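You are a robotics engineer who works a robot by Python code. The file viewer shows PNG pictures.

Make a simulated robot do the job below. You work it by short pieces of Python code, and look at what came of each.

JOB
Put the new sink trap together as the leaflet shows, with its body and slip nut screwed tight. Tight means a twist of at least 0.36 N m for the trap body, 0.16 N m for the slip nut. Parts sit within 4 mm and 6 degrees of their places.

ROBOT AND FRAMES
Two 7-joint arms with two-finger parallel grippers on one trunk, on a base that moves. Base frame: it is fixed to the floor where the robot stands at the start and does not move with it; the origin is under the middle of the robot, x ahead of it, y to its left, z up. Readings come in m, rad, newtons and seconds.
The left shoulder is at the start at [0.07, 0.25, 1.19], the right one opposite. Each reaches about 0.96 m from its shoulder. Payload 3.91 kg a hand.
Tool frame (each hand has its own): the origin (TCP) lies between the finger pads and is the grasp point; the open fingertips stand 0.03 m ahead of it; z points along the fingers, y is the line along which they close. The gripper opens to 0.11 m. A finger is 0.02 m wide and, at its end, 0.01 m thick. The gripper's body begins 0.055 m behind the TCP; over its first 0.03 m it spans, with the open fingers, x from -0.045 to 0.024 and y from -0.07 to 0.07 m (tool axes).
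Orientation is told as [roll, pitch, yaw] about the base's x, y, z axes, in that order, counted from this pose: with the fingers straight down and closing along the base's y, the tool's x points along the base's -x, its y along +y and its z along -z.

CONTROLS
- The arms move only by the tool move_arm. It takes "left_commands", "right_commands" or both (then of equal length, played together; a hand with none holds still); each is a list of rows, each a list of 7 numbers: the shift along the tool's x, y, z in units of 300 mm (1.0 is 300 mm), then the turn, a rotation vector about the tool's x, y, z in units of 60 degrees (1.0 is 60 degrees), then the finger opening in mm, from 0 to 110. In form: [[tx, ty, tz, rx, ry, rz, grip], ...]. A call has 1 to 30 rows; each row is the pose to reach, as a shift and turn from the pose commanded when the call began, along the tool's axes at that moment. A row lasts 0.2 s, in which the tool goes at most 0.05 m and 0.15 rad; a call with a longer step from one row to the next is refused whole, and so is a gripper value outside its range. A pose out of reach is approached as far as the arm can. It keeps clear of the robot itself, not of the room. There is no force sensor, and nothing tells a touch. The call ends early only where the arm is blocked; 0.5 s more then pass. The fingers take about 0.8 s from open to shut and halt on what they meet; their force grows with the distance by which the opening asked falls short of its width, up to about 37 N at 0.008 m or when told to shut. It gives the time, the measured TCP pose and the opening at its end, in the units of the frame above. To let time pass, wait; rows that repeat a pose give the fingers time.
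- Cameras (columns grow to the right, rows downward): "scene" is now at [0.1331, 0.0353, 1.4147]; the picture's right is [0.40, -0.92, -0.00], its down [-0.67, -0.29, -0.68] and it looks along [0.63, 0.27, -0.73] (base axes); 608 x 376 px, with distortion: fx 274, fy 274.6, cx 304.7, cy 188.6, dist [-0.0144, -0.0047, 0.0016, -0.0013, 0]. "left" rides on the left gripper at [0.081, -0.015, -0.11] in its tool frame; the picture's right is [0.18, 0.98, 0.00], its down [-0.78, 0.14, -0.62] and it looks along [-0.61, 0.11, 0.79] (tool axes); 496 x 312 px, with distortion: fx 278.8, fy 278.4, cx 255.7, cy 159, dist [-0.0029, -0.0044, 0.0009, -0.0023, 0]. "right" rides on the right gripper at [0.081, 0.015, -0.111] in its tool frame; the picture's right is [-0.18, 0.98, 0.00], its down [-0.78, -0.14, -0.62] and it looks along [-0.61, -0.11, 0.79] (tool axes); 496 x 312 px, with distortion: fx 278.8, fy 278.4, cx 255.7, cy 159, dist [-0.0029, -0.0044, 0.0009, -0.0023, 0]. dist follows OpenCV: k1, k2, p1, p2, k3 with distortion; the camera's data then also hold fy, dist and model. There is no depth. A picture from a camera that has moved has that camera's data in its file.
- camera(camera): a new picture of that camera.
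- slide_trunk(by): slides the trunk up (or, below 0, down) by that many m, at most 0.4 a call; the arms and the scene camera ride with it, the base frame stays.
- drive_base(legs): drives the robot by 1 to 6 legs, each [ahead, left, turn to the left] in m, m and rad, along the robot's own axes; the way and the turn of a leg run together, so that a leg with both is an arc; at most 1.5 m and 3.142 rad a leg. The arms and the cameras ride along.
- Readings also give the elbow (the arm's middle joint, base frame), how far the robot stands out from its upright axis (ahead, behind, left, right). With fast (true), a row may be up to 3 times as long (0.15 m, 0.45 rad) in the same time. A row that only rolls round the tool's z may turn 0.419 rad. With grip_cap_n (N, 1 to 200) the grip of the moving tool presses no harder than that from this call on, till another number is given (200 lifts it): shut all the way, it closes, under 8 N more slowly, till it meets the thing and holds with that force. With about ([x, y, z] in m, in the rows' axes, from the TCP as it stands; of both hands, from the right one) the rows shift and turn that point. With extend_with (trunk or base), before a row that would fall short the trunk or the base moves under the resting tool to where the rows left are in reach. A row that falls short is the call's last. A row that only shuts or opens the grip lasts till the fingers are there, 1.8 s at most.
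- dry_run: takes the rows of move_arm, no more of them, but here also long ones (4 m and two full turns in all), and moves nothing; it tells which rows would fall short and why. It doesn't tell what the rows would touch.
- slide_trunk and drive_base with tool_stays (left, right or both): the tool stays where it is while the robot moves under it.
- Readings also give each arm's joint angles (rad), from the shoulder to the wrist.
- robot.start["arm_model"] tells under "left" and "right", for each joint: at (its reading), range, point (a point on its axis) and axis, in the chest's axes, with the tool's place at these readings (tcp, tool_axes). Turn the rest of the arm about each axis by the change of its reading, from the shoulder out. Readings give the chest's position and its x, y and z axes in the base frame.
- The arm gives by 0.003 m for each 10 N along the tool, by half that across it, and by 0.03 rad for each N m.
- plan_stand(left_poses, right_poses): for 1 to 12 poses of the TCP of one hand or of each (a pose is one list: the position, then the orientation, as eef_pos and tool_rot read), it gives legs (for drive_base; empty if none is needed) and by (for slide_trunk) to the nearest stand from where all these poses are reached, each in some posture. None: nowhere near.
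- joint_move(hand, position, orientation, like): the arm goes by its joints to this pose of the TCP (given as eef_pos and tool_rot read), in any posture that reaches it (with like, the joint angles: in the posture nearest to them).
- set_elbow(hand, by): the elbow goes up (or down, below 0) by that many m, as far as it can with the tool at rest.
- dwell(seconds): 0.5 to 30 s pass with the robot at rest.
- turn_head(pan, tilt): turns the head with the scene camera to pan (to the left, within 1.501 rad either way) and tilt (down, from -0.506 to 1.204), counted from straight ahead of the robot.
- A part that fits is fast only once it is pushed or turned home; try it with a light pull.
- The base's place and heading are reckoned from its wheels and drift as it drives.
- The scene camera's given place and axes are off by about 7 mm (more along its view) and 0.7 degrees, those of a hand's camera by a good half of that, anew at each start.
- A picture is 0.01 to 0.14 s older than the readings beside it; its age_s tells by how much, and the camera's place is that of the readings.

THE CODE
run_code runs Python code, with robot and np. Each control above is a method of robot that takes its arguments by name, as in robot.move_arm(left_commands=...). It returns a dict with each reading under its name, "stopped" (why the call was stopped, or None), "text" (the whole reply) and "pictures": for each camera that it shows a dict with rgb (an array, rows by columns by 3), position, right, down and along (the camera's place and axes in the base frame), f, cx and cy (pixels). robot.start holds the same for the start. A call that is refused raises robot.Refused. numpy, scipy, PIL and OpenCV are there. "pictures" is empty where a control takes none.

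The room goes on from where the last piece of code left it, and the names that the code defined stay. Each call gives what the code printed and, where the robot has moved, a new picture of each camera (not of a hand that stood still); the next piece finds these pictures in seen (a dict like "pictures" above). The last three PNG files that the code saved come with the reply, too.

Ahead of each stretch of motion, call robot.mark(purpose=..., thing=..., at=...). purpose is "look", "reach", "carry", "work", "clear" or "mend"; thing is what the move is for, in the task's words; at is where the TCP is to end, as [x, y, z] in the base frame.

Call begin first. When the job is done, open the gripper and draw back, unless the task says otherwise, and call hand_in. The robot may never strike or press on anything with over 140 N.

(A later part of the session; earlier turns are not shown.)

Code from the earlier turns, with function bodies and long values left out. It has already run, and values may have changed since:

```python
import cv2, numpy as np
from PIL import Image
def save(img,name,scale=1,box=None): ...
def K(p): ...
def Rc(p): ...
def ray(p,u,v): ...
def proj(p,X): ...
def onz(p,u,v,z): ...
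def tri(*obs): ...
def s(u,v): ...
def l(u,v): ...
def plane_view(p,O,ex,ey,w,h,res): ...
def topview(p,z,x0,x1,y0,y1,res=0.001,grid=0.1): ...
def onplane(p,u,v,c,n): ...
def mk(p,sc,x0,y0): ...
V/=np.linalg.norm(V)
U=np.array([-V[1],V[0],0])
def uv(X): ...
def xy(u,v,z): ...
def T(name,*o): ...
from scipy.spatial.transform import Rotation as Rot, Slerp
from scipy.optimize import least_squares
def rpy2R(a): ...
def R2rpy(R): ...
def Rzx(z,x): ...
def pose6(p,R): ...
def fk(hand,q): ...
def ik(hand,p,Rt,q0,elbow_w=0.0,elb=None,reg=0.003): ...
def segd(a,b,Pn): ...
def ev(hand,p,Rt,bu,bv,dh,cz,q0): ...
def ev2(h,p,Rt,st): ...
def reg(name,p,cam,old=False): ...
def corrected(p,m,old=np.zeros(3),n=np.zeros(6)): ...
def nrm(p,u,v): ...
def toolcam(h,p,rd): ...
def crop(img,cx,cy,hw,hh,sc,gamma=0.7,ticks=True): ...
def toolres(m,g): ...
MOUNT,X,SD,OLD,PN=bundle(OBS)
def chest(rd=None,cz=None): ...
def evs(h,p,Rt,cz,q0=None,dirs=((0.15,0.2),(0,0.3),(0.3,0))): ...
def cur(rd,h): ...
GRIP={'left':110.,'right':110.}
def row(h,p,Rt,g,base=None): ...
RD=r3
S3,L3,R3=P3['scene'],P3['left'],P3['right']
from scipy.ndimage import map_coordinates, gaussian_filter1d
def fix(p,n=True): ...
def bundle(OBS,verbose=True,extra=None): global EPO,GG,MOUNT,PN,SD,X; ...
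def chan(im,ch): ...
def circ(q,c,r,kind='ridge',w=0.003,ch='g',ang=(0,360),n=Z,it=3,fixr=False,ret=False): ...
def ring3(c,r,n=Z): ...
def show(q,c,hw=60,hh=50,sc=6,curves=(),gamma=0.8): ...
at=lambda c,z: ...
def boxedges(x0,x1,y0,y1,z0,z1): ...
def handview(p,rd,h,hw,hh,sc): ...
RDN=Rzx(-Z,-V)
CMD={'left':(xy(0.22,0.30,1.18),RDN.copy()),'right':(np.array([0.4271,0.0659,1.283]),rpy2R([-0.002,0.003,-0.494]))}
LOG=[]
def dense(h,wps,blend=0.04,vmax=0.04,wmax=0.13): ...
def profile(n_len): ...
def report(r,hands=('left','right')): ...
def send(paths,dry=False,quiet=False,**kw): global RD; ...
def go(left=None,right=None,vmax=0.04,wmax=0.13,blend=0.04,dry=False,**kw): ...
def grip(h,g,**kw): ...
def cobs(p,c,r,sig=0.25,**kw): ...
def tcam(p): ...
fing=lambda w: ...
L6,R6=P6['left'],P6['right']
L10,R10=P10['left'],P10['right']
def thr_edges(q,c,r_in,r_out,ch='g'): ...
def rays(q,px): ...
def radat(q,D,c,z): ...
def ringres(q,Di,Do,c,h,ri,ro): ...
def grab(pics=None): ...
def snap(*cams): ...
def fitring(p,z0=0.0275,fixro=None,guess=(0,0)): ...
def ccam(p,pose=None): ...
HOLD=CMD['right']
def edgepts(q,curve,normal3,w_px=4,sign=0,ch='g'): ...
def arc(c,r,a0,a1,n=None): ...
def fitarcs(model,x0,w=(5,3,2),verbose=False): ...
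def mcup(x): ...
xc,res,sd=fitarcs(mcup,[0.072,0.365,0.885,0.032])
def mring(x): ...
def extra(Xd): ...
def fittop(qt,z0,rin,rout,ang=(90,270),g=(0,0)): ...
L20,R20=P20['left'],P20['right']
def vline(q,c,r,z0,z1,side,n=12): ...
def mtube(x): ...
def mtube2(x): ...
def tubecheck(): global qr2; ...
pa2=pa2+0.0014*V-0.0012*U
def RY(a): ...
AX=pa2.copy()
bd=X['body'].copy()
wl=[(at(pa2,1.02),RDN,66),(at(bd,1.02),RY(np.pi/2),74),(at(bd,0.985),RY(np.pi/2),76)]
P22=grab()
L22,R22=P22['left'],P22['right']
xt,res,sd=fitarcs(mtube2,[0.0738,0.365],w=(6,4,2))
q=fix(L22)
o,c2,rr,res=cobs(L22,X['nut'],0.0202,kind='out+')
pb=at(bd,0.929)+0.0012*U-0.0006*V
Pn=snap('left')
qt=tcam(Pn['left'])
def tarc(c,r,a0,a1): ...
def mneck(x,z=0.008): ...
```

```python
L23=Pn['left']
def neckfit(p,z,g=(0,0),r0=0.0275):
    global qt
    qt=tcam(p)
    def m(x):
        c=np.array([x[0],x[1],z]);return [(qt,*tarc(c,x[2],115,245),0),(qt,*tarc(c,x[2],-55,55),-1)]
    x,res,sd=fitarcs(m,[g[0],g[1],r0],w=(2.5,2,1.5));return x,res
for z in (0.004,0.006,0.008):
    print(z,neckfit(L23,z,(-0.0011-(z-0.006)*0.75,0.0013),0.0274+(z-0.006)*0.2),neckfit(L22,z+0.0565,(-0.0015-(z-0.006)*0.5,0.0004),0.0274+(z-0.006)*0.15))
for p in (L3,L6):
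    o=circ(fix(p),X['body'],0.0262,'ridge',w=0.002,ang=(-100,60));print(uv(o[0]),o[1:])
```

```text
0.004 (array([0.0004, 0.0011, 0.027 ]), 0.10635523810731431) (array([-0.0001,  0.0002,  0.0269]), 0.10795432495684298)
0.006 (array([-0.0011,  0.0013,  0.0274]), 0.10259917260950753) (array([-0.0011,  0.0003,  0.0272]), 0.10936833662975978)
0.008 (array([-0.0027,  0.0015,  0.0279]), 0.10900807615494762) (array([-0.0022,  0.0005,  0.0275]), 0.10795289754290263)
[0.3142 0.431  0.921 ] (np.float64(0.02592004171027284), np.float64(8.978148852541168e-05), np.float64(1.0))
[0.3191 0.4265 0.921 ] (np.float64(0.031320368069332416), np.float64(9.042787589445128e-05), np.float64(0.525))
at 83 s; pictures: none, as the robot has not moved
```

```python
pb=pb+0.0008*U-0.0011*V
r=send({'left':[(pb,RY(np.pi/2),66),(pb,RY(np.pi/2),0)]},grip_cap_n=200,quiet=True)
r=grip('left',0)
Pn=snap('left');L24=Pn['left']
for z in (0.004,0.006,0.008): print(z,neckfit(L24,z,(-0.0003-(z-0.006)*0.75,0.0002),0.0274+(z-0.006)*0.2))
wl=[(at(pb,1.075),RY(np.pi/2),0),(at(AX,1.075),RDN),(at(AX,1.04),RDN),(at(AX,1.001),RDN)]
robot.mark(purpose="carry",thing="trap body",at=list(at(AX,0.985)))
go(left=wl[:3],dry=True)
r=go(left=wl[:2]+[(at(AX,1.055),RDN)],vmax=0.036,wmax=0.145,blend=0.025)
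```

```text
left uvz [0.3155 0.4284 0.9283] err mm [-0.3 -0.3 -0.7] rot mrad [ 3. -4.  1.] grip 0.053 q [ 1.52  0.42 -2.05  1.13  1.76 -1.09  2.23]
   elbow [0.505  0.15   1.2875] forearm-leaflet 0.138 chest z 1.3193
0.004 (array([0.0022, 0.    , 0.0269]), 0.10568321049797369)
0.006 (array([0.0006, 0.0003, 0.0273]), 0.10568388130793163)
0.008 (array([-0.0009,  0.0005,  0.0278]), 0.10749831106473241)
DRY 19 rows: every row is in reach
left uvz [0.0701 0.3669 1.0567] err mm [-0.8  1.   1.7] rot mrad [0. 1. 1.] grip 0.053 q [ 1.66  0.1  -1.9   1.25  1.75 -1.3   1.1 ]
   elbow [0.3775 0.1823 1.3464] forearm-leaflet 0.214 chest z 1.3167
at 89 s; pictures: scene, right, left
```

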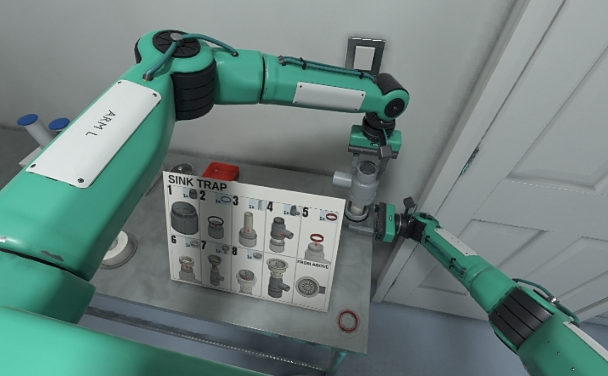

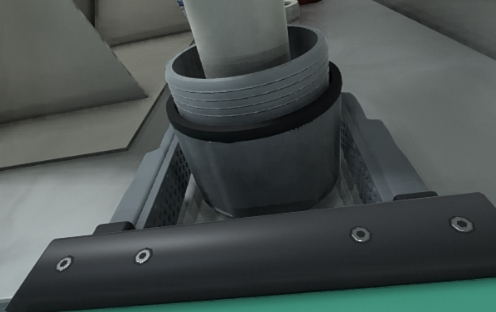

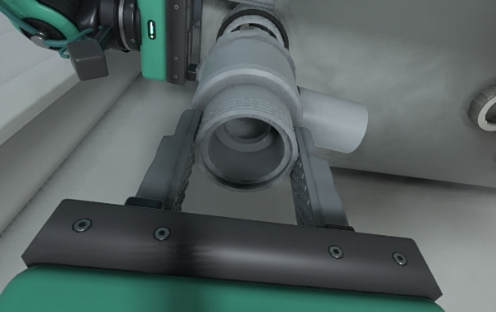

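```python
r=go(left=[(at(AX,1.000),RDN)],vmax=0.018)
P25=snap();L25,R25=P25['left'],P25['right']
print(neckfit(L25,0.006,(0.0006,0.0003),0.0273))
Image.fromarray(np.vstack([crop(R25['rgb'],235,70,130,70,6,0.6),crop(L25['rgb'],248,50,130,50,6,0.6)])).save('a.png')
```

```text
left uvz [0.0706 0.3658 1.0003] err mm [-0.3 -0.1  0.3] rot mrad [0. 1. 1.] grip 0.053 q [ 1.57  0.09 -1.93  1.22  1.7  -1.23  1.1 ]
   elbow [0.3744 0.1807 1.31  ] forearm-leaflet 0.169 chest z 1.3181
(array([0.0006, 0.0004, 0.0273]), 0.10792714629150638)
at 91 s; pictures: scene, left, a.png
```

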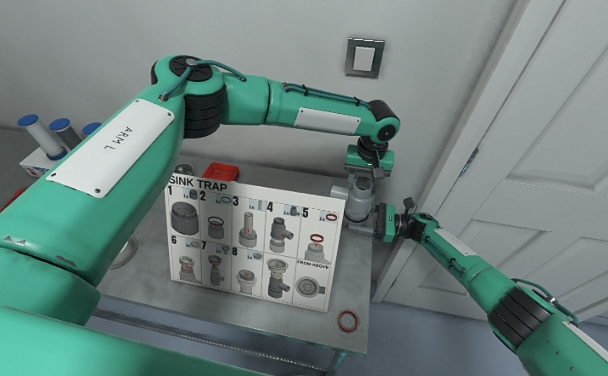

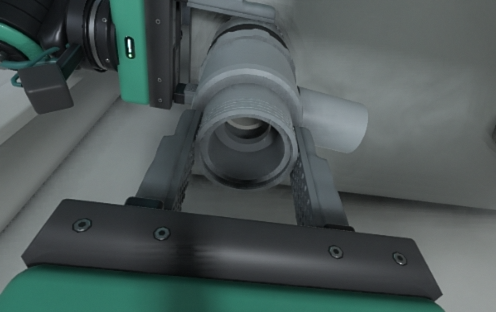

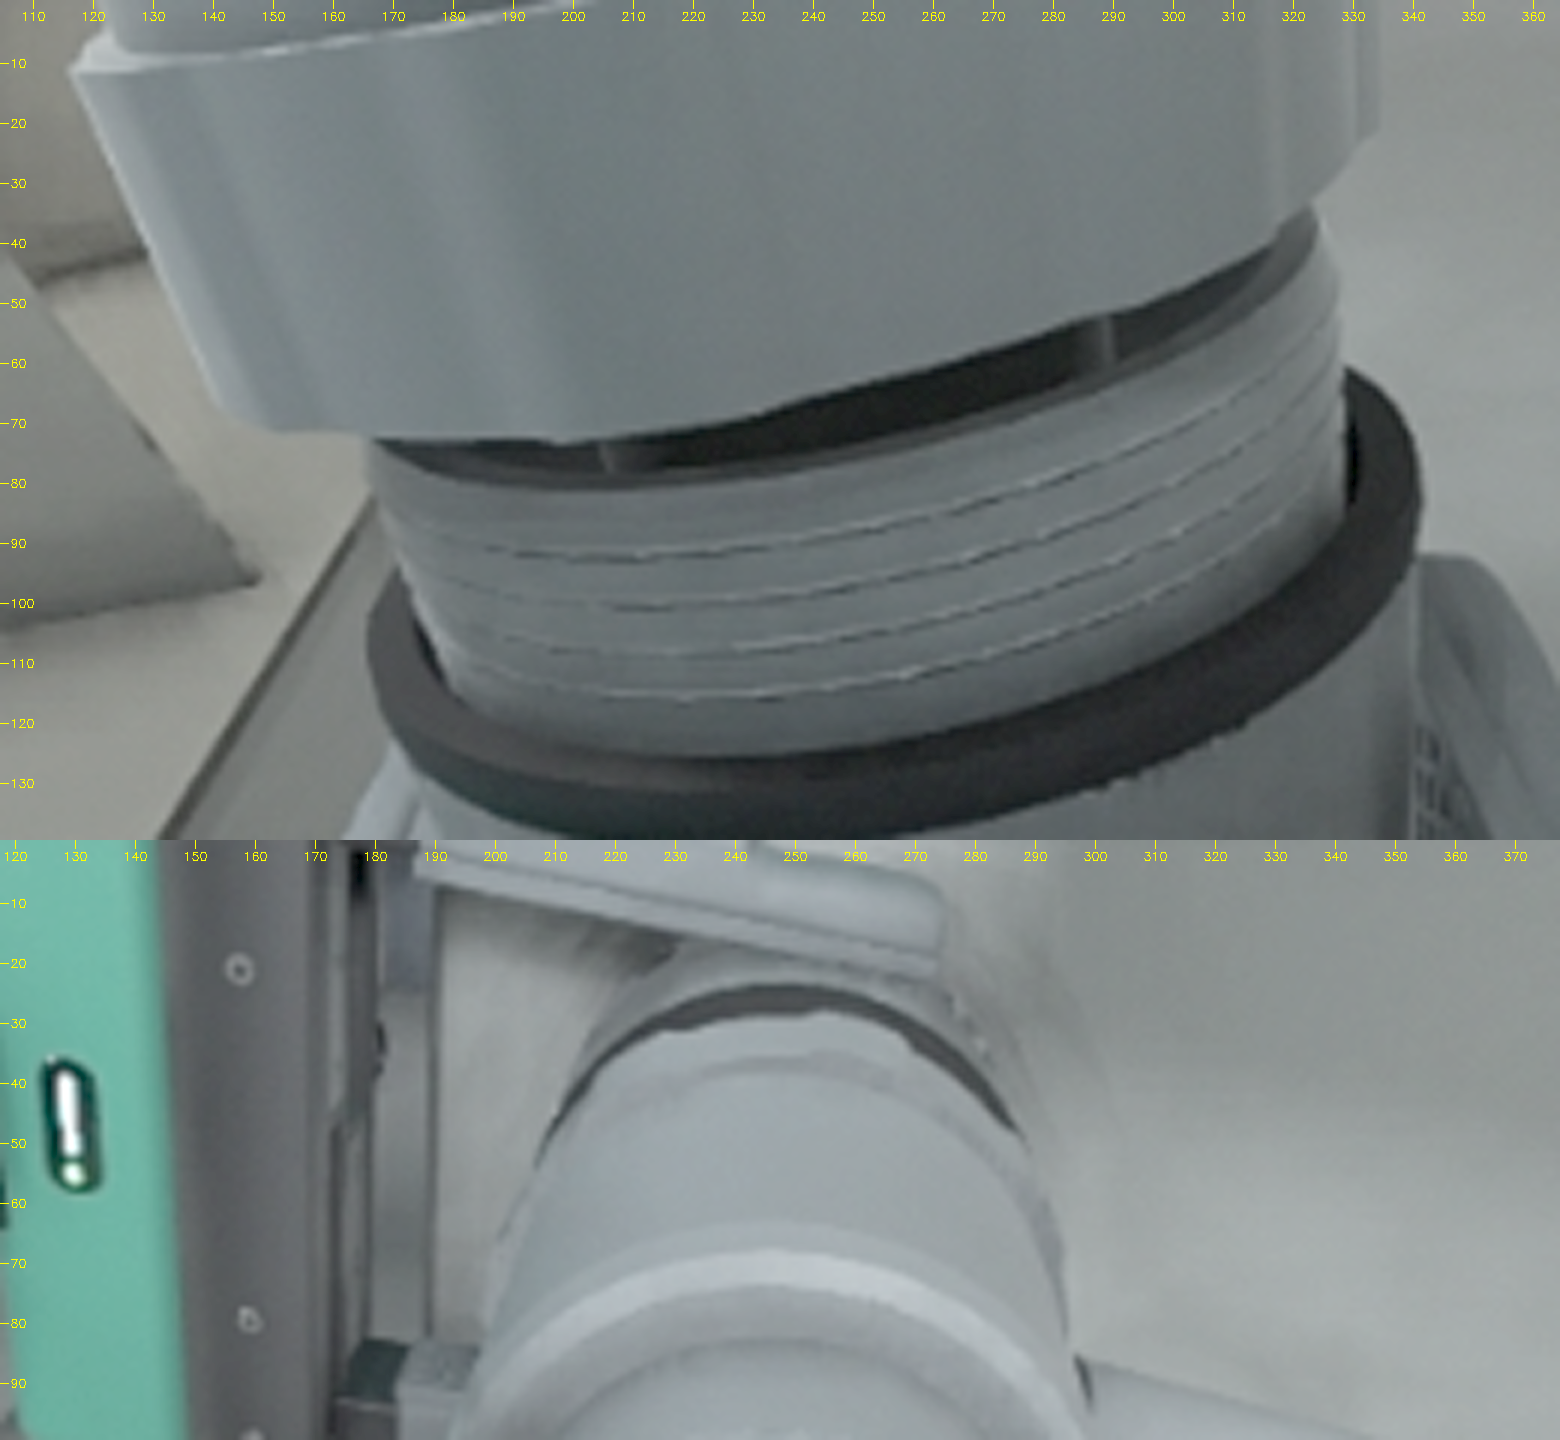

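```python
def oring_in_tool(p,z,g=(0,0),a=55):
    qt=tcam(p);m=lambda x:[(qt,*tarc([x[0],x[1],z],0.0378,-a,a),1)]
    return fitarcs(m,list(g),w=(3,2,1.5))[0]
ref=oring_in_tool(L20,0.1053+0.0195,(0.002,0));print('ref oring',ref,'ref cup',[0.0020,-0.0003])
now=oring_in_tool(L25,0.1157+0.0195,(0,0));print('now oring',now,'-> cup in tool',now-ref+[0.0020,-0.0003])
qr2=ccam(R25,HOLD)
def tang(q,pxl,pxr,u0):
    out=[]
    for px in (pxl,pxr):
        o,d=ray(q,*px);out.append(np.arctan2(d@V,d@U))
    o=uv(q['position']);m=(out[0]+out[1])/2;D=(u0-o[0])/np.cos(m);return o[1]+D*np.sin(m),D*np.sin(abs(out[0]-out[1])/2)
print('collar v,r',tang(qr2,(128.6,38),(334.3,15),xc[0]))
print('oring v,r',tang(qr2,(165.6,106),(341.3,81),xc[0]))
print('neck v,r',tang(qr2,(169.5,88),(327.5,55),xc[0]),xc)
def mcol(x):
    c=xy(xc[0],x[0],x[1]);return [(qr2,*arc(c,0.038,215,330),0)]
print(fitarcs(mcol,[0.364,0.891]))
```

```text
ref oring [0.0022 0.0004] ref cup [0.002, -0.0003]
now oring [-0.0004  0.0003] -> cup in tool [-0.0007 -0.0004]
collar v,r (np.float64(0.3626199885084735), np.float64(0.037961256854191834))
oring v,r (np.float64(0.3653757814342694), np.float64(0.03786027867715544))
neck v,r (np.float64(0.36475445803004924), np.float64(0.03321628164058901)) [0.0738 0.3648 0.8842 0.0321]
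(array([0.363 , 0.8902]), 0.23485956409029274, array([0.0002, 0.    ]))
at 91 s; pictures: none, as the robot has not moved
```

```python
pc=AX+0.0018*V-0.0006*U
r=go(left=[(at(pc,0.997),RDN),(at(pc,0.986),RDN)],vmax=0.005,blend=0.002)
def collar(z0,v0=0.3648):
    global qr2,Pn
    Pn=snap('right');qr2=ccam(Pn['right'],HOLD);x,res,sd=fitarcs(mcol,[v0,z0]);print('collar v-cup mm %.2f  bottom z %.4f res %.2f'%((x[0]-xc[1])*1e3,x[1],res));return x
x=collar(r['left_eef_pos'][2]-0.1098)
Image.fromarray(show(qr2,xy(xc[0],xc[1],0.875),130,70,6,[m[1] for m in mcol(x)],gamma=0.6)).save('a.png')
```

```text
left uvz [0.07   0.368  0.9872] err mm [-0.3  0.3  1.2] rot mrad [-0.  3. -1.] grip 0.053 q [ 1.55  0.08 -1.94  1.19  1.69 -1.23  1.08]
   elbow [0.3667 0.183  1.3038] forearm-leaflet 0.161 chest z 1.3192
collar v-cup mm -0.64  bottom z 0.8782 res 0.30
at 92 s; pictures: scene, right, left, a.png
```

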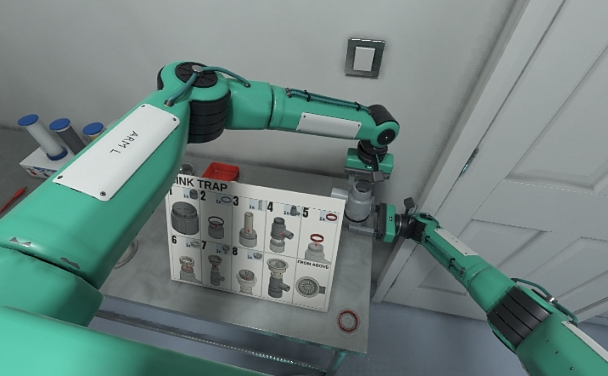

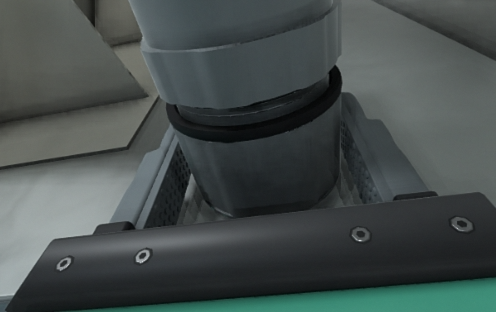

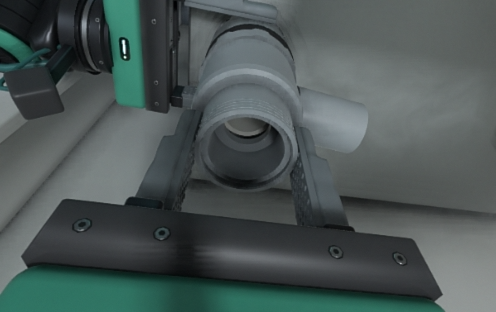

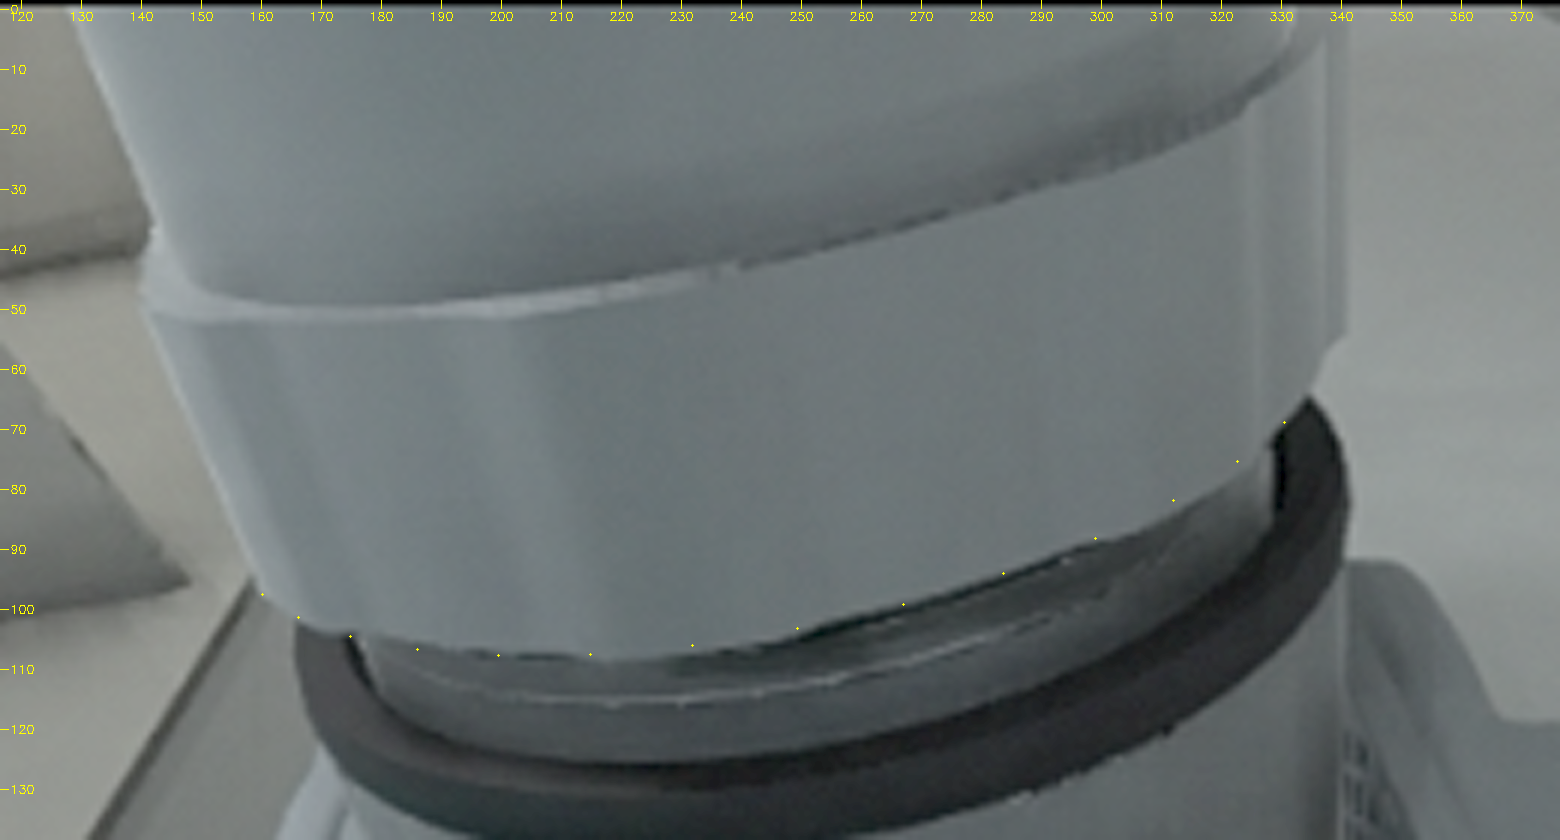

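```python
RREF=Pn['right']
off_b=np.array([0.0012,0.0002,0])
axisL=at(pc,0)+RDN@off_b+0.0003*V
YAW=[0.0]
def turn(dyaw,z1,off,g=0,step=0.36,**kw):
    y0=YAW[0];z0=CMD['left'][0][2];fr=profile(abs(dyaw)/step);path=[]
    for f in fr:
        Rt=RY(y0+dyaw*f);path.append((at(axisL,z0+(z1-z0)*f)-Rt@off,Rt,g))
    r=None
    # split so that no row turns more than pi from the call's start pose
    n=len(path);r=sendroll(path,[dyaw*f for f in fr],**kw);YAW[0]=y0+dyaw;return r
def sendroll(path,ang,**kw):
    global RD
    p0,Rb=CMD['left'];rows=[[float(a) for a in Rb.T@(p-p0)/0.3]+[0.,0.,float(-a_/(np.pi/3)),float(g)] for (p,Rt,g),a_ in zip(path,ang)]
    r=robot.move_arm(left_commands=rows,**kw);CMD['left']=(path[-1][0],path[-1][1]);GRIP['left']=path[-1][2];RD=r;LOG.append((dict(CMD),{k:v for k,v in r.items() if k!='pictures'}))
    if r['stopped'] or 'short' in r['text']: print(r['text'])
    report(r);return r
robot.mark(purpose="work",thing="screw the trap body onto the cup",at=list(at(pc,0.98)))
try:
    r=turn(-3.9,0.9835,off_b,step=0.30)
except robot.Refused as e: print('refused',e)
x=collar(0.8765)
```

```text
left uvz [0.072  0.366  0.9862] err mm [ 0.5 -0.1  2.7] rot mrad [ 6. -2.  2.] grip 0.053 q [ 1.51  0.09 -1.87  1.2   1.63 -1.26 -2.81]
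   elbow [0.3735 0.1798 1.2899] forearm-leaflet 0.156 chest z 1.3193
right uvz [0.0558 0.3653 0.8425] err mm [-2.2  0.3  1.5] rot mrad [10.  3. -8.] grip 0.0744 q [ 0.74  0.26 -1.09  0.63 -0.47  1.25 -2.11]
   elbow [-0.2316  0.0598  1.0366] forearm-leaflet 0.297 chest z 1.3193
collar v-cup mm -0.68  bottom z 0.8759 res 0.24
at 96 s; pictures: scene, right, left
```

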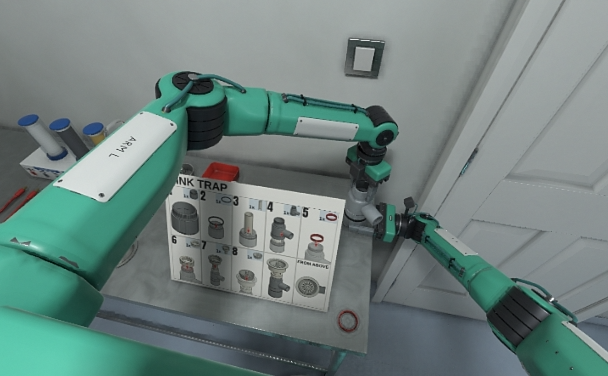

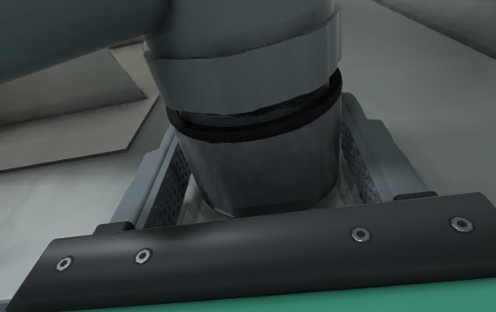

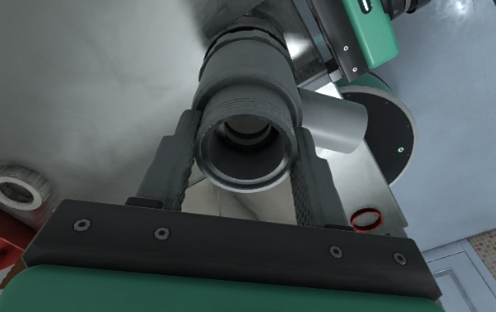

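```python
def gray(p): 
    g=p['rgb'].astype(np.float32).mean(2);return np.log(g+8)
def hp(g): return cv2.GaussianBlur(g,(0,0),0.8)-cv2.GaussianBlur(g,(0,0),4)
def shift(pa_,pb_,box):
    a,b=hp(gray(pa_)),hp(gray(pb_));x0,y0,x1,y1=box;ys,xs=np.mgrid[y0:y1,x0:x1];T_=a[ys,xs].ravel();T_=T_-T_.mean()
    def f(d):
        I=map_coordinates(b,[ys.ravel()+d[1],xs.ravel()+d[0]],order=1,mode='nearest');I=I-I.mean();return I/np.linalg.norm(I)-T_/np.linalg.norm(T_)
    best=min(((np.sum(f([dx,dy])**2),dx,dy) for dx in range(-12,13,1) for dy in range(-6,7,1)))
    so=least_squares(f,np.array(best[1:],float)+0.01,diff_step=None);return so.x,1-so.cost
def give(p,ref=None):
    ref=ref or RREF;q=ccam(ref,HOLD);obs=[]
    for box,pt in (((112,128,142,158),(127,149)),((60,75,100,108),(90,97)),((455,55,492,100),(473,78))):
        d,cc=shift(ref,p,box);obs.append((pt,d,cc))
    print('  shifts',[(np.round(o[1],2).tolist(),round(o[2],2)) for o in obs]);return obs
give(Pn['right']);give(R25);give(R22);give(R10)
print('cup rib',shift(RREF,Pn['right'],(195,165,330,205)))
Image.fromarray(np.vstack([crop(RREF['rgb'],248,110,248,110,3,0.6),crop(Pn['right']['rgb'],248,110,248,110,3,0.6)])).save('a.png')
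```

```text
shifts [([-0.9, 2.4], np.float32(0.99)), ([13.9, -0.15], np.float32(0.99)), ([0.49, -0.69], np.float32(0.99))]
  shifts [([-0.25, 0.76], np.float32(0.99)), ([2.43, -0.13], np.float32(0.98)), ([1.38, 0.29], np.float32(0.99))]
  shifts [([-0.34, 1.33], np.float32(0.99)), ([4.49, -0.24], np.float32(0.98)), ([1.27, 0.08], np.float32(0.94))]
  shifts [([-0.69, 1.83], np.float32(0.99)), ([4.73, -0.23], np.float32(0.98)), ([1.45, 0.11], np.float32(0.94))]
cup rib (array([ 0.088 , -0.1059]), np.float32(0.94758123))
at 96 s; pictures: a.png
```

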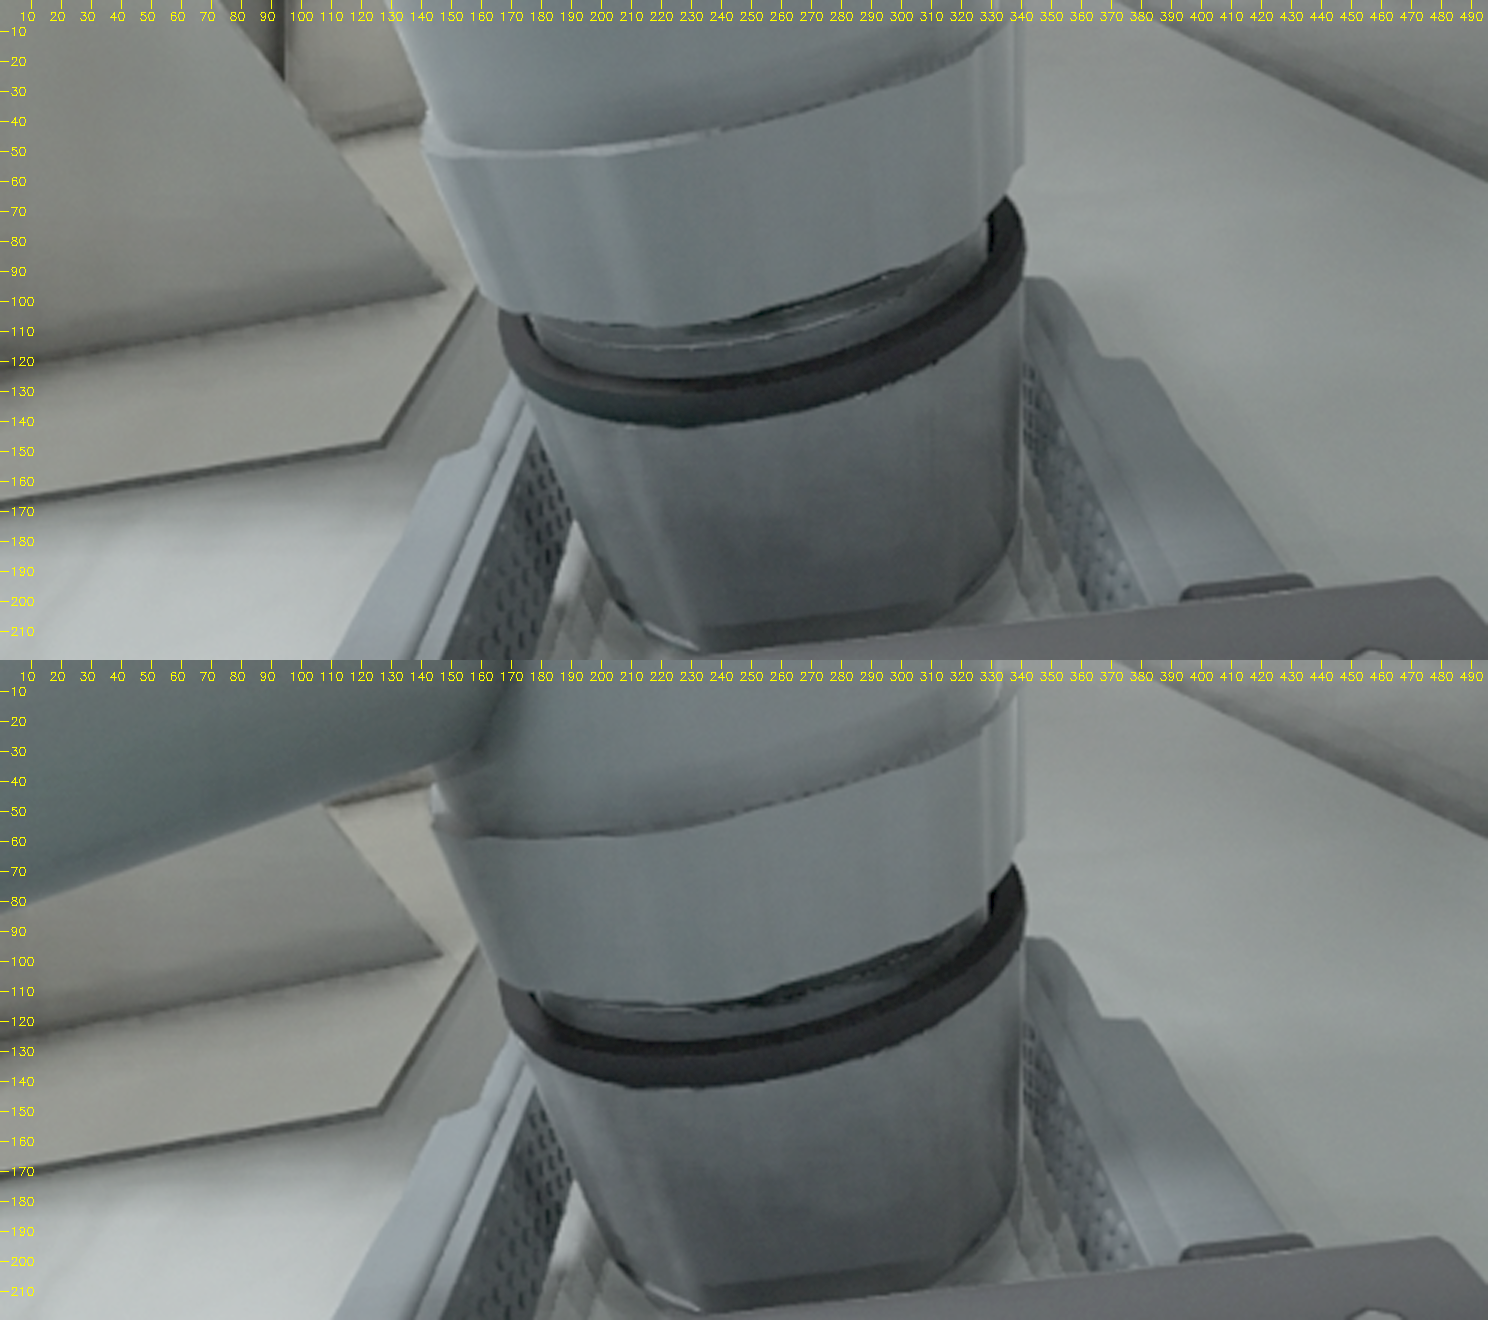

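```python
Z0=np.zeros(3)
r=send({'left':[(CMD['left'][0]+[0,0,0.002],CMD['left'][1],70)]},quiet=True)
r=turn(5.65,0.9875,Z0,g=70,step=0.40)
Pn=snap();zz=0.9875-0.9805
for z in (0.005,0.007): print(z,neckfit(Pn['left'],z,(0,0),0.0272))
x=collar(0.876)
```

```text
left uvz [0.0709 0.3665 0.9869] err mm [ 0.4 -0.3 -0.6] rot mrad [3. 3. 5.] grip 0.0698 q [ 1.6   0.05 -2.03  1.2   1.78 -1.16  2.83]
   elbow [0.3607 0.1823 1.3244] forearm-leaflet 0.164 chest z 1.3208
right uvz [0.0586 0.364  0.8423] err mm [ 0.6 -1.   1.3] rot mrad [-0.  1.  3.] grip 0.0744 q [ 0.74  0.26 -1.1   0.63 -0.47  1.26 -2.12]
   elbow [-0.2293  0.0613  1.0377] forearm-leaflet 0.295 chest z 1.3208
0.005 (array([ 0.0003, -0.0004,  0.0267]), 0.2562613464159078)
0.007 (array([-0.0008,  0.0003,  0.0274]), 0.2524245556094046)
collar v-cup mm -0.57  bottom z 0.8763 res 0.33
at 100 s; pictures: scene, right, left
```

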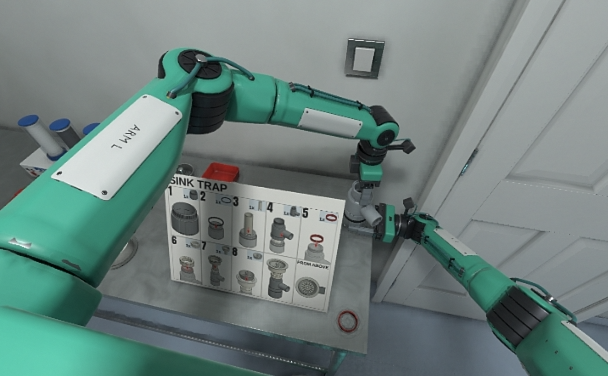

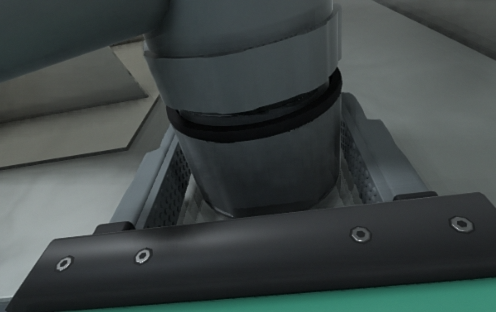

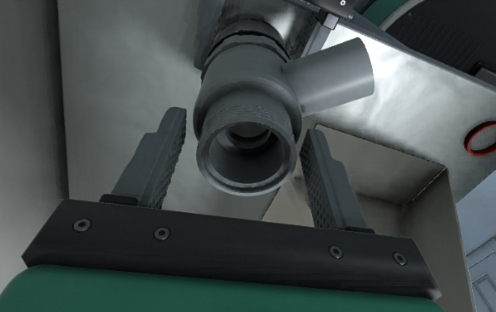

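```python
r=grip('left',0,grip_cap_n=20,quiet=True)
La=snap('left')['left']
r=turn(-5.65,0.9835,Z0,step=0.32)
x=collar(0.8728);Lb=snap('left')['left']
print('spout shift in hand',shift(La,Lb,(335,35,380,100)))
```

```text
left uvz [0.0703 0.3659 0.9847] err mm [-0.2 -0.9  1.2] rot mrad [ 3.  3. -1.] grip 0.0524 q [ 1.5   0.09 -1.85  1.19  1.61 -1.28 -2.81]
   elbow [0.3777 0.18   1.2817] forearm-leaflet 0.152 chest z 1.3181
right uvz [0.0573 0.3662 0.8412] err mm [-0.7  1.2  0.2] rot mrad [ 0.  1. -4.] grip 0.0744 q [ 0.74  0.26 -1.1   0.64 -0.47  1.25 -2.12]
   elbow [-0.2293  0.0634  1.0339] forearm-leaflet 0.296 chest z 1.3181
collar v-cup mm 0.64  bottom z 0.8736 res 0.45
spout shift in hand (array([2.0001, 1.2772]), np.float32(0.08635956))
at 106 s; pictures: scene, right, left
```

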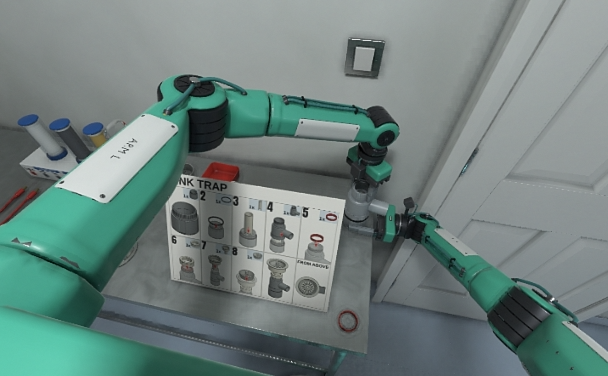

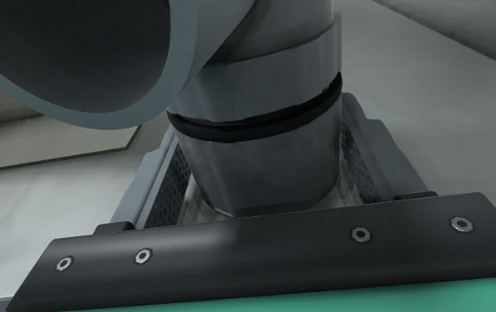

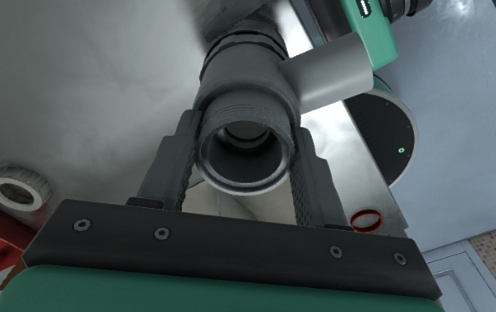

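```python
Image.fromarray(np.vstack([show(qr2,xy(xc[0],xc[1],0.868),120,55,6,[m[1] for m in mcol(x)]+[arc(xy(xc[0],0.3654,0.8692),0.0378,190,350)[0]],gamma=0.5),np.hstack([crop(La['rgb'],320,80,60,55,6,0.7),crop(Lb['rgb'],320,80,60,55,6,0.7)])])).save('a.png')
```

```text
at 106 s; pictures: a.png
```

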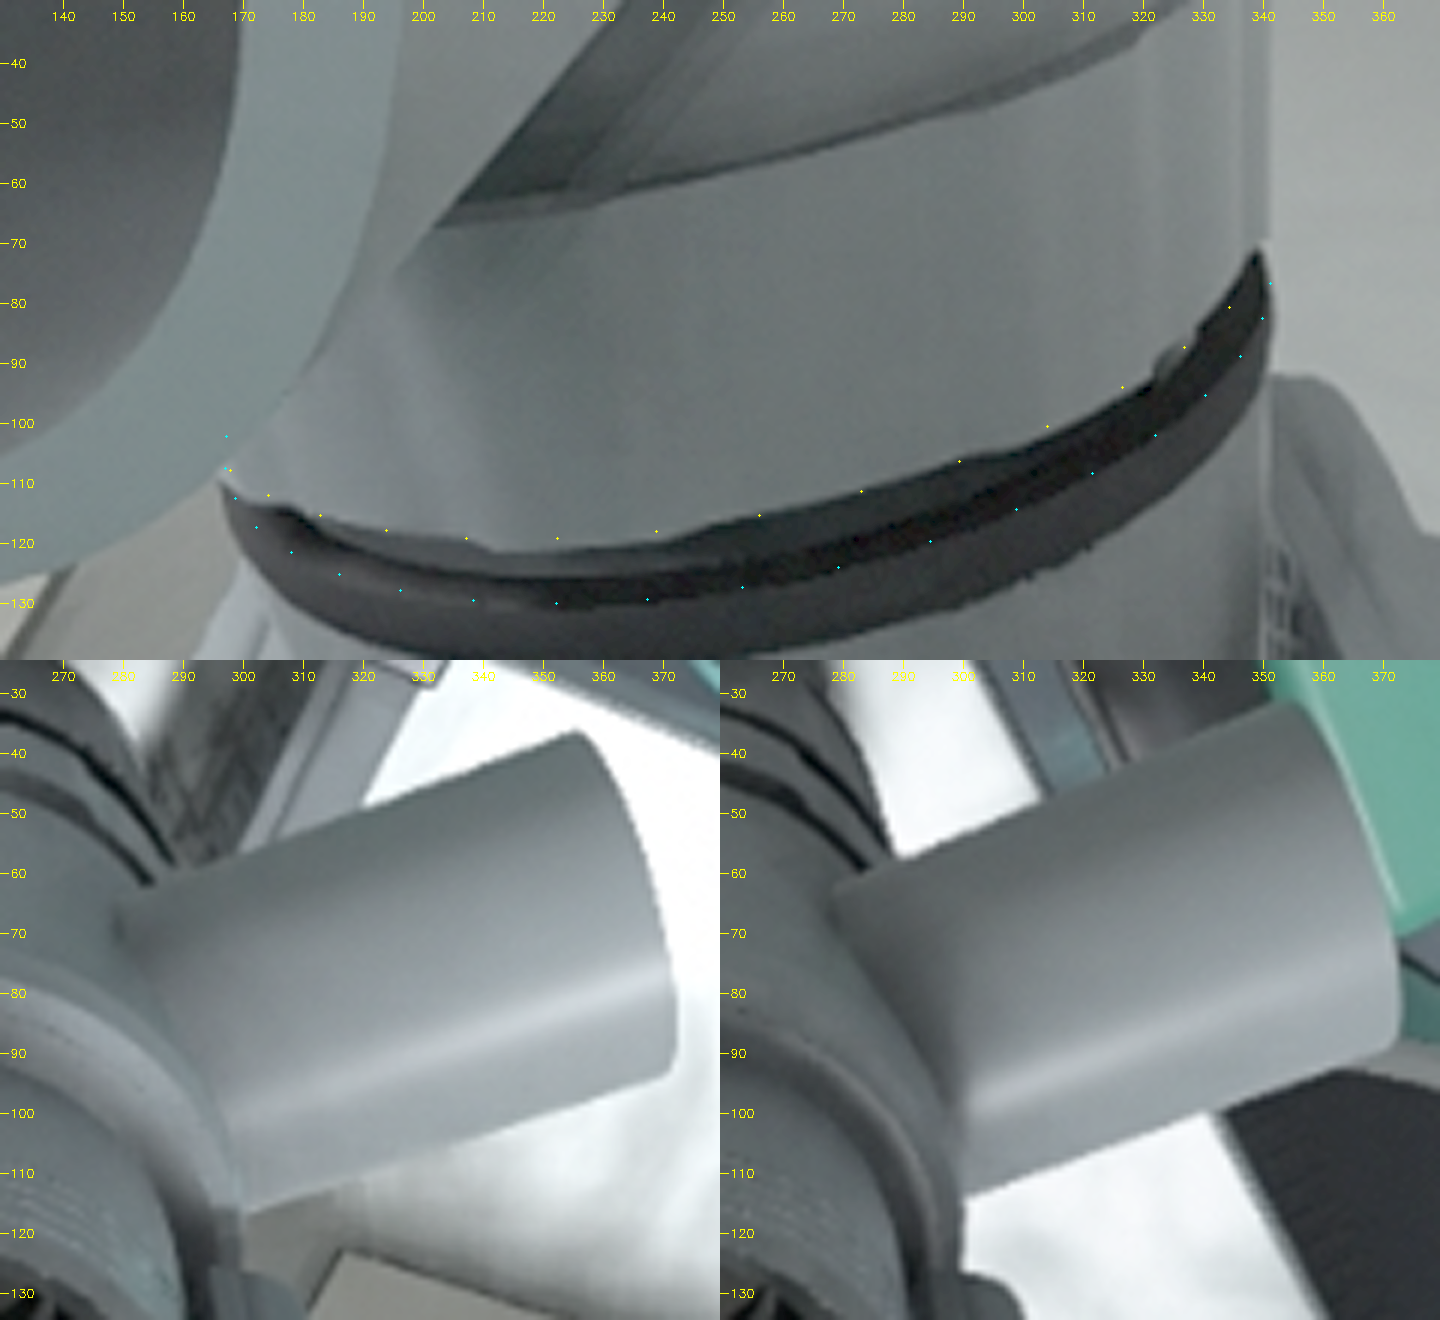

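```python
r=send({'left':[(CMD['left'][0]+[0,0,0.001],CMD['left'][1],68)]},quiet=True)
r=turn(5.65,0.9848,Z0,g=68,step=0.40)
r=grip('left',0,grip_cap_n=16,quiet=True)
La=snap('left')['left'];print(neckfit(La,0.006,(0,0),0.0272))
r=turn(-5.65,0.9812,Z0,step=0.32)
x=collar(0.871);Lb=snap('left')['left']
def look2():
    Image.fromarray(np.vstack([show(qr2,xy(xc[0],xc[1],0.868),120,55,6,[m[1] for m in mcol(x)]+[arc(xy(xc[0],0.3654,0.8692),0.0378,190,350)[0]],gamma=0.5),np.hstack([crop(La['rgb'],270,80,120,80,3,0.7),crop(Lb['rgb'],270,80,120,80,3,0.7)])])).save('a.png')
look2()
```

```text
left uvz [0.0684 0.3665 0.9834] err mm [-2.1 -0.3 -1.4] rot mrad [-1.  3. -3.] grip 0.0683 q [ 1.59  0.05 -2.03  1.19  1.77 -1.16  2.83]
   elbow [0.3646 0.1854 1.3201] forearm-leaflet 0.161 chest z 1.3202
right uvz [0.0581 0.3645 0.842 ] err mm [ 0.1 -0.5  1. ] rot mrad [-1.  3. -1.] grip 0.0744 q [ 0.74  0.26 -1.1   0.62 -0.47  1.26 -2.12]
   elbow [-0.2294  0.0603  1.0406] forearm-leaflet 0.295 chest z 1.3202
(array([-0.0005, -0.0003,  0.0277]), 0.33429878844961963)
left uvz [0.0713 0.367  0.9819] err mm [0.8 0.2 0.7] rot mrad [ 2.  3. -3.] grip 0.0522 q [ 1.5   0.09 -1.86  1.18  1.61 -1.27 -2.82]
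   elbow [0.3747 0.1808 1.2864] forearm-leaflet 0.153 chest z 1.3187
right uvz [0.0567 0.3654 0.8426] err mm [-1.3  0.4  1.6] rot mrad [ 8. 10. -3.] grip 0.0744 q [ 0.74  0.26 -1.09  0.63 -0.47  1.26 -2.12]
   elbow [-0.2301  0.06    1.0375] forearm-leaflet 0.296 chest z 1.3187
collar v-cup mm -0.48  bottom z 0.8710 res 0.27
at 116 s; pictures: scene, right, left, a.png
```

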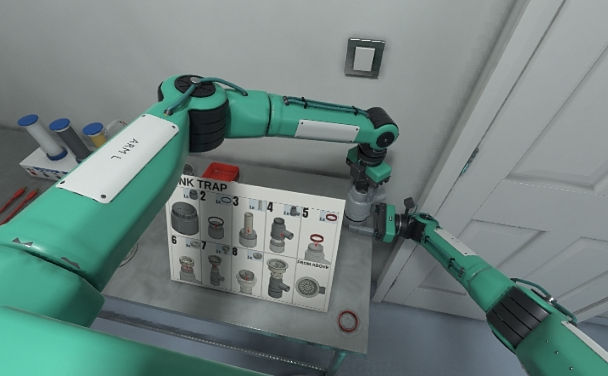

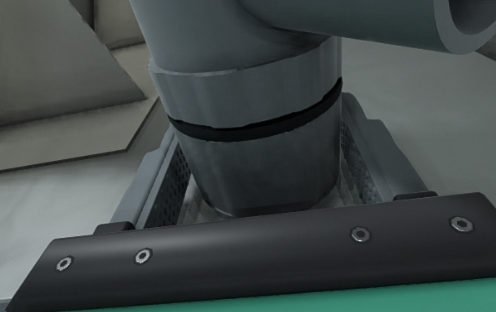

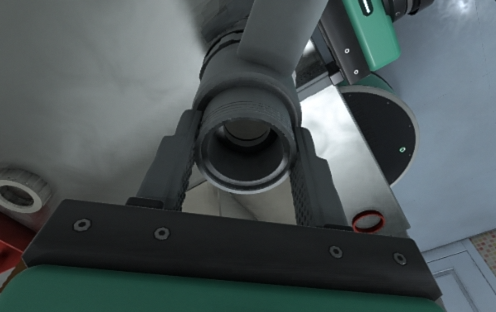

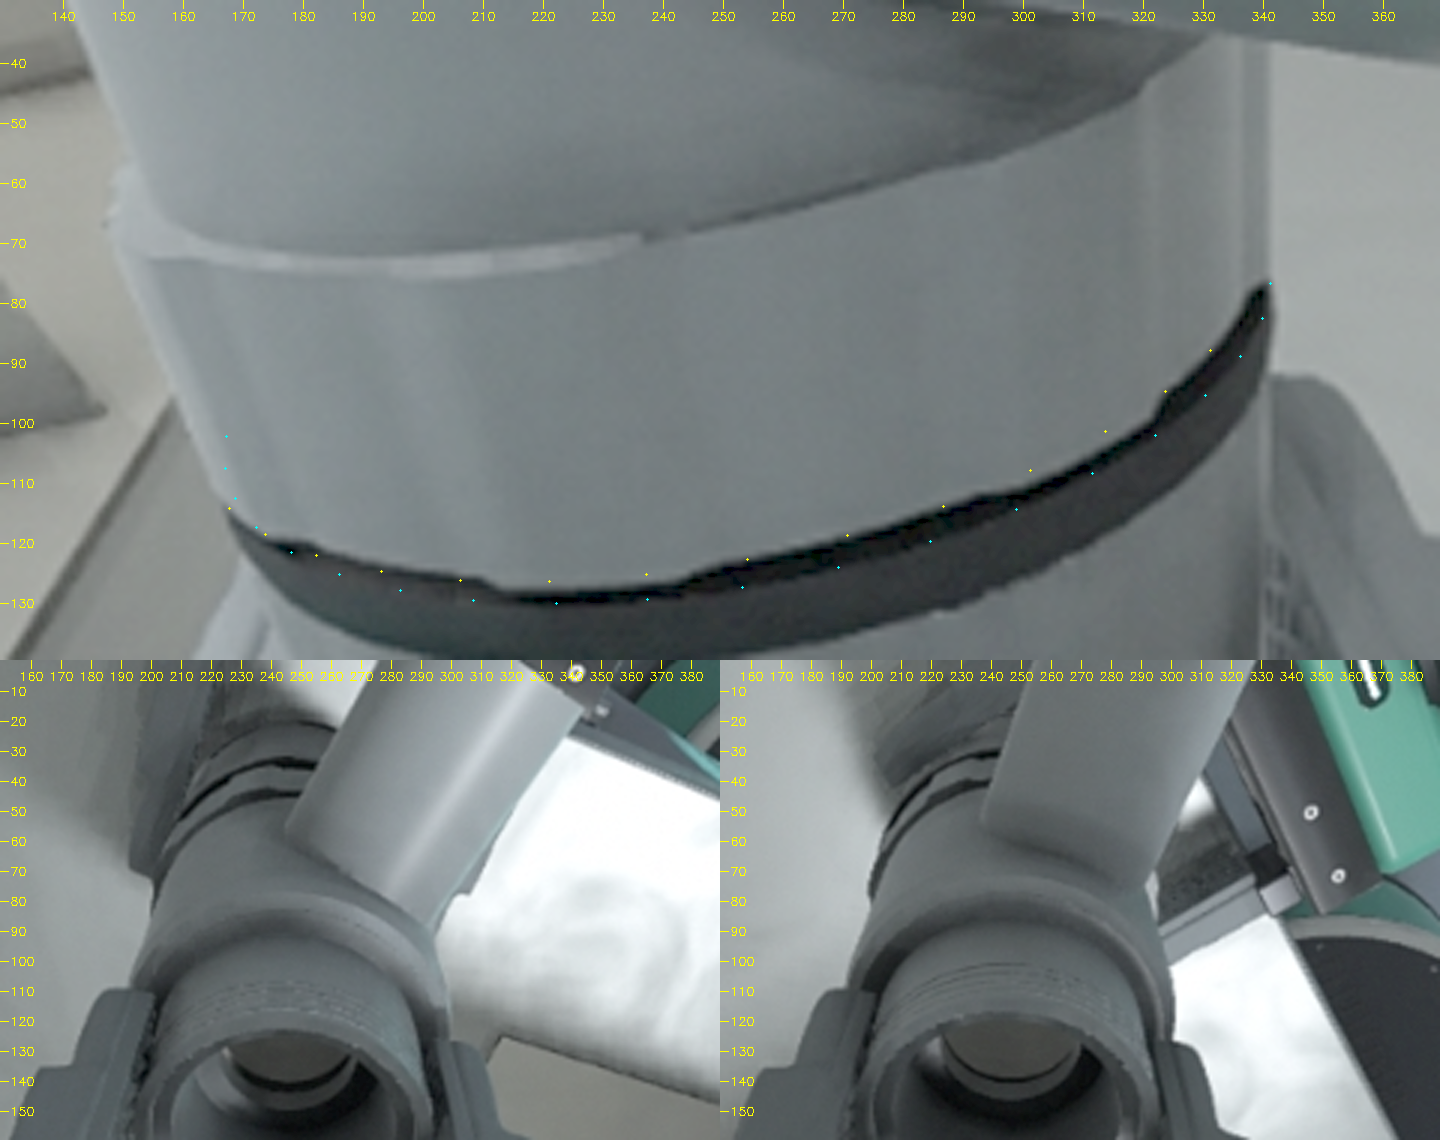

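```python
r=send({'left':[(CMD['left'][0]+[0,0,0.001],CMD['left'][1],68)]},quiet=True)
r=turn(5.65,0.9820,Z0,g=68,step=0.40)
r=grip('left',0,grip_cap_n=28,quiet=True)
Pa=snap();La=Pa['left'];RREF=Pa['right'];print(neckfit(La,0.006,(0,0),0.0272))
r=turn(-2.4,0.9806,Z0,step=0.30)
x=collar(0.870);Lb=snap('left')['left'];look2()
```

```text
left uvz [0.0687 0.3678 0.981 ] err mm [-1.8  1.  -1. ] rot mrad [2. 3. 1.] grip 0.0685 q [ 1.58  0.06 -2.01  1.19  1.75 -1.17  2.83]
   elbow [0.3643 0.1817 1.3165] forearm-leaflet 0.16 chest z 1.3184
right uvz [0.0582 0.3652 0.8427] err mm [0.2 0.2 1.7] rot mrad [-1.  5.  0.] grip 0.0744 q [ 0.74  0.26 -1.11  0.64 -0.46  1.25 -2.12]
   elbow [-0.2291  0.0613  1.0364] forearm-leaflet 0.295 chest z 1.3184
(array([-0.0003, -0.0003,  0.0278]), 0.25826947043671916)
left uvz [0.0727 0.3653 0.9811] err mm [ 2.2 -1.5  0.5] rot mrad [ 1. -0.  0.] grip 0.0532 q [ 1.54  0.08 -1.94  1.19  1.69 -1.21  0.44]
   elbow [0.3699 0.1819 1.3031] forearm-leaflet 0.156 chest z 1.3191
right uvz [0.0573 0.3664 0.8416] err mm [-0.7  1.4  0.6] rot mrad [ 8.  4. -8.] grip 0.0744 q [ 0.74  0.26 -1.1   0.64 -0.46  1.25 -2.12]
   elbow [-0.2336  0.0636  1.0352] forearm-leaflet 0.298 chest z 1.3191
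collar v-cup mm -0.34  bottom z 0.8698 res 0.29
at 124 s; pictures: scene, right, left, a.png
```

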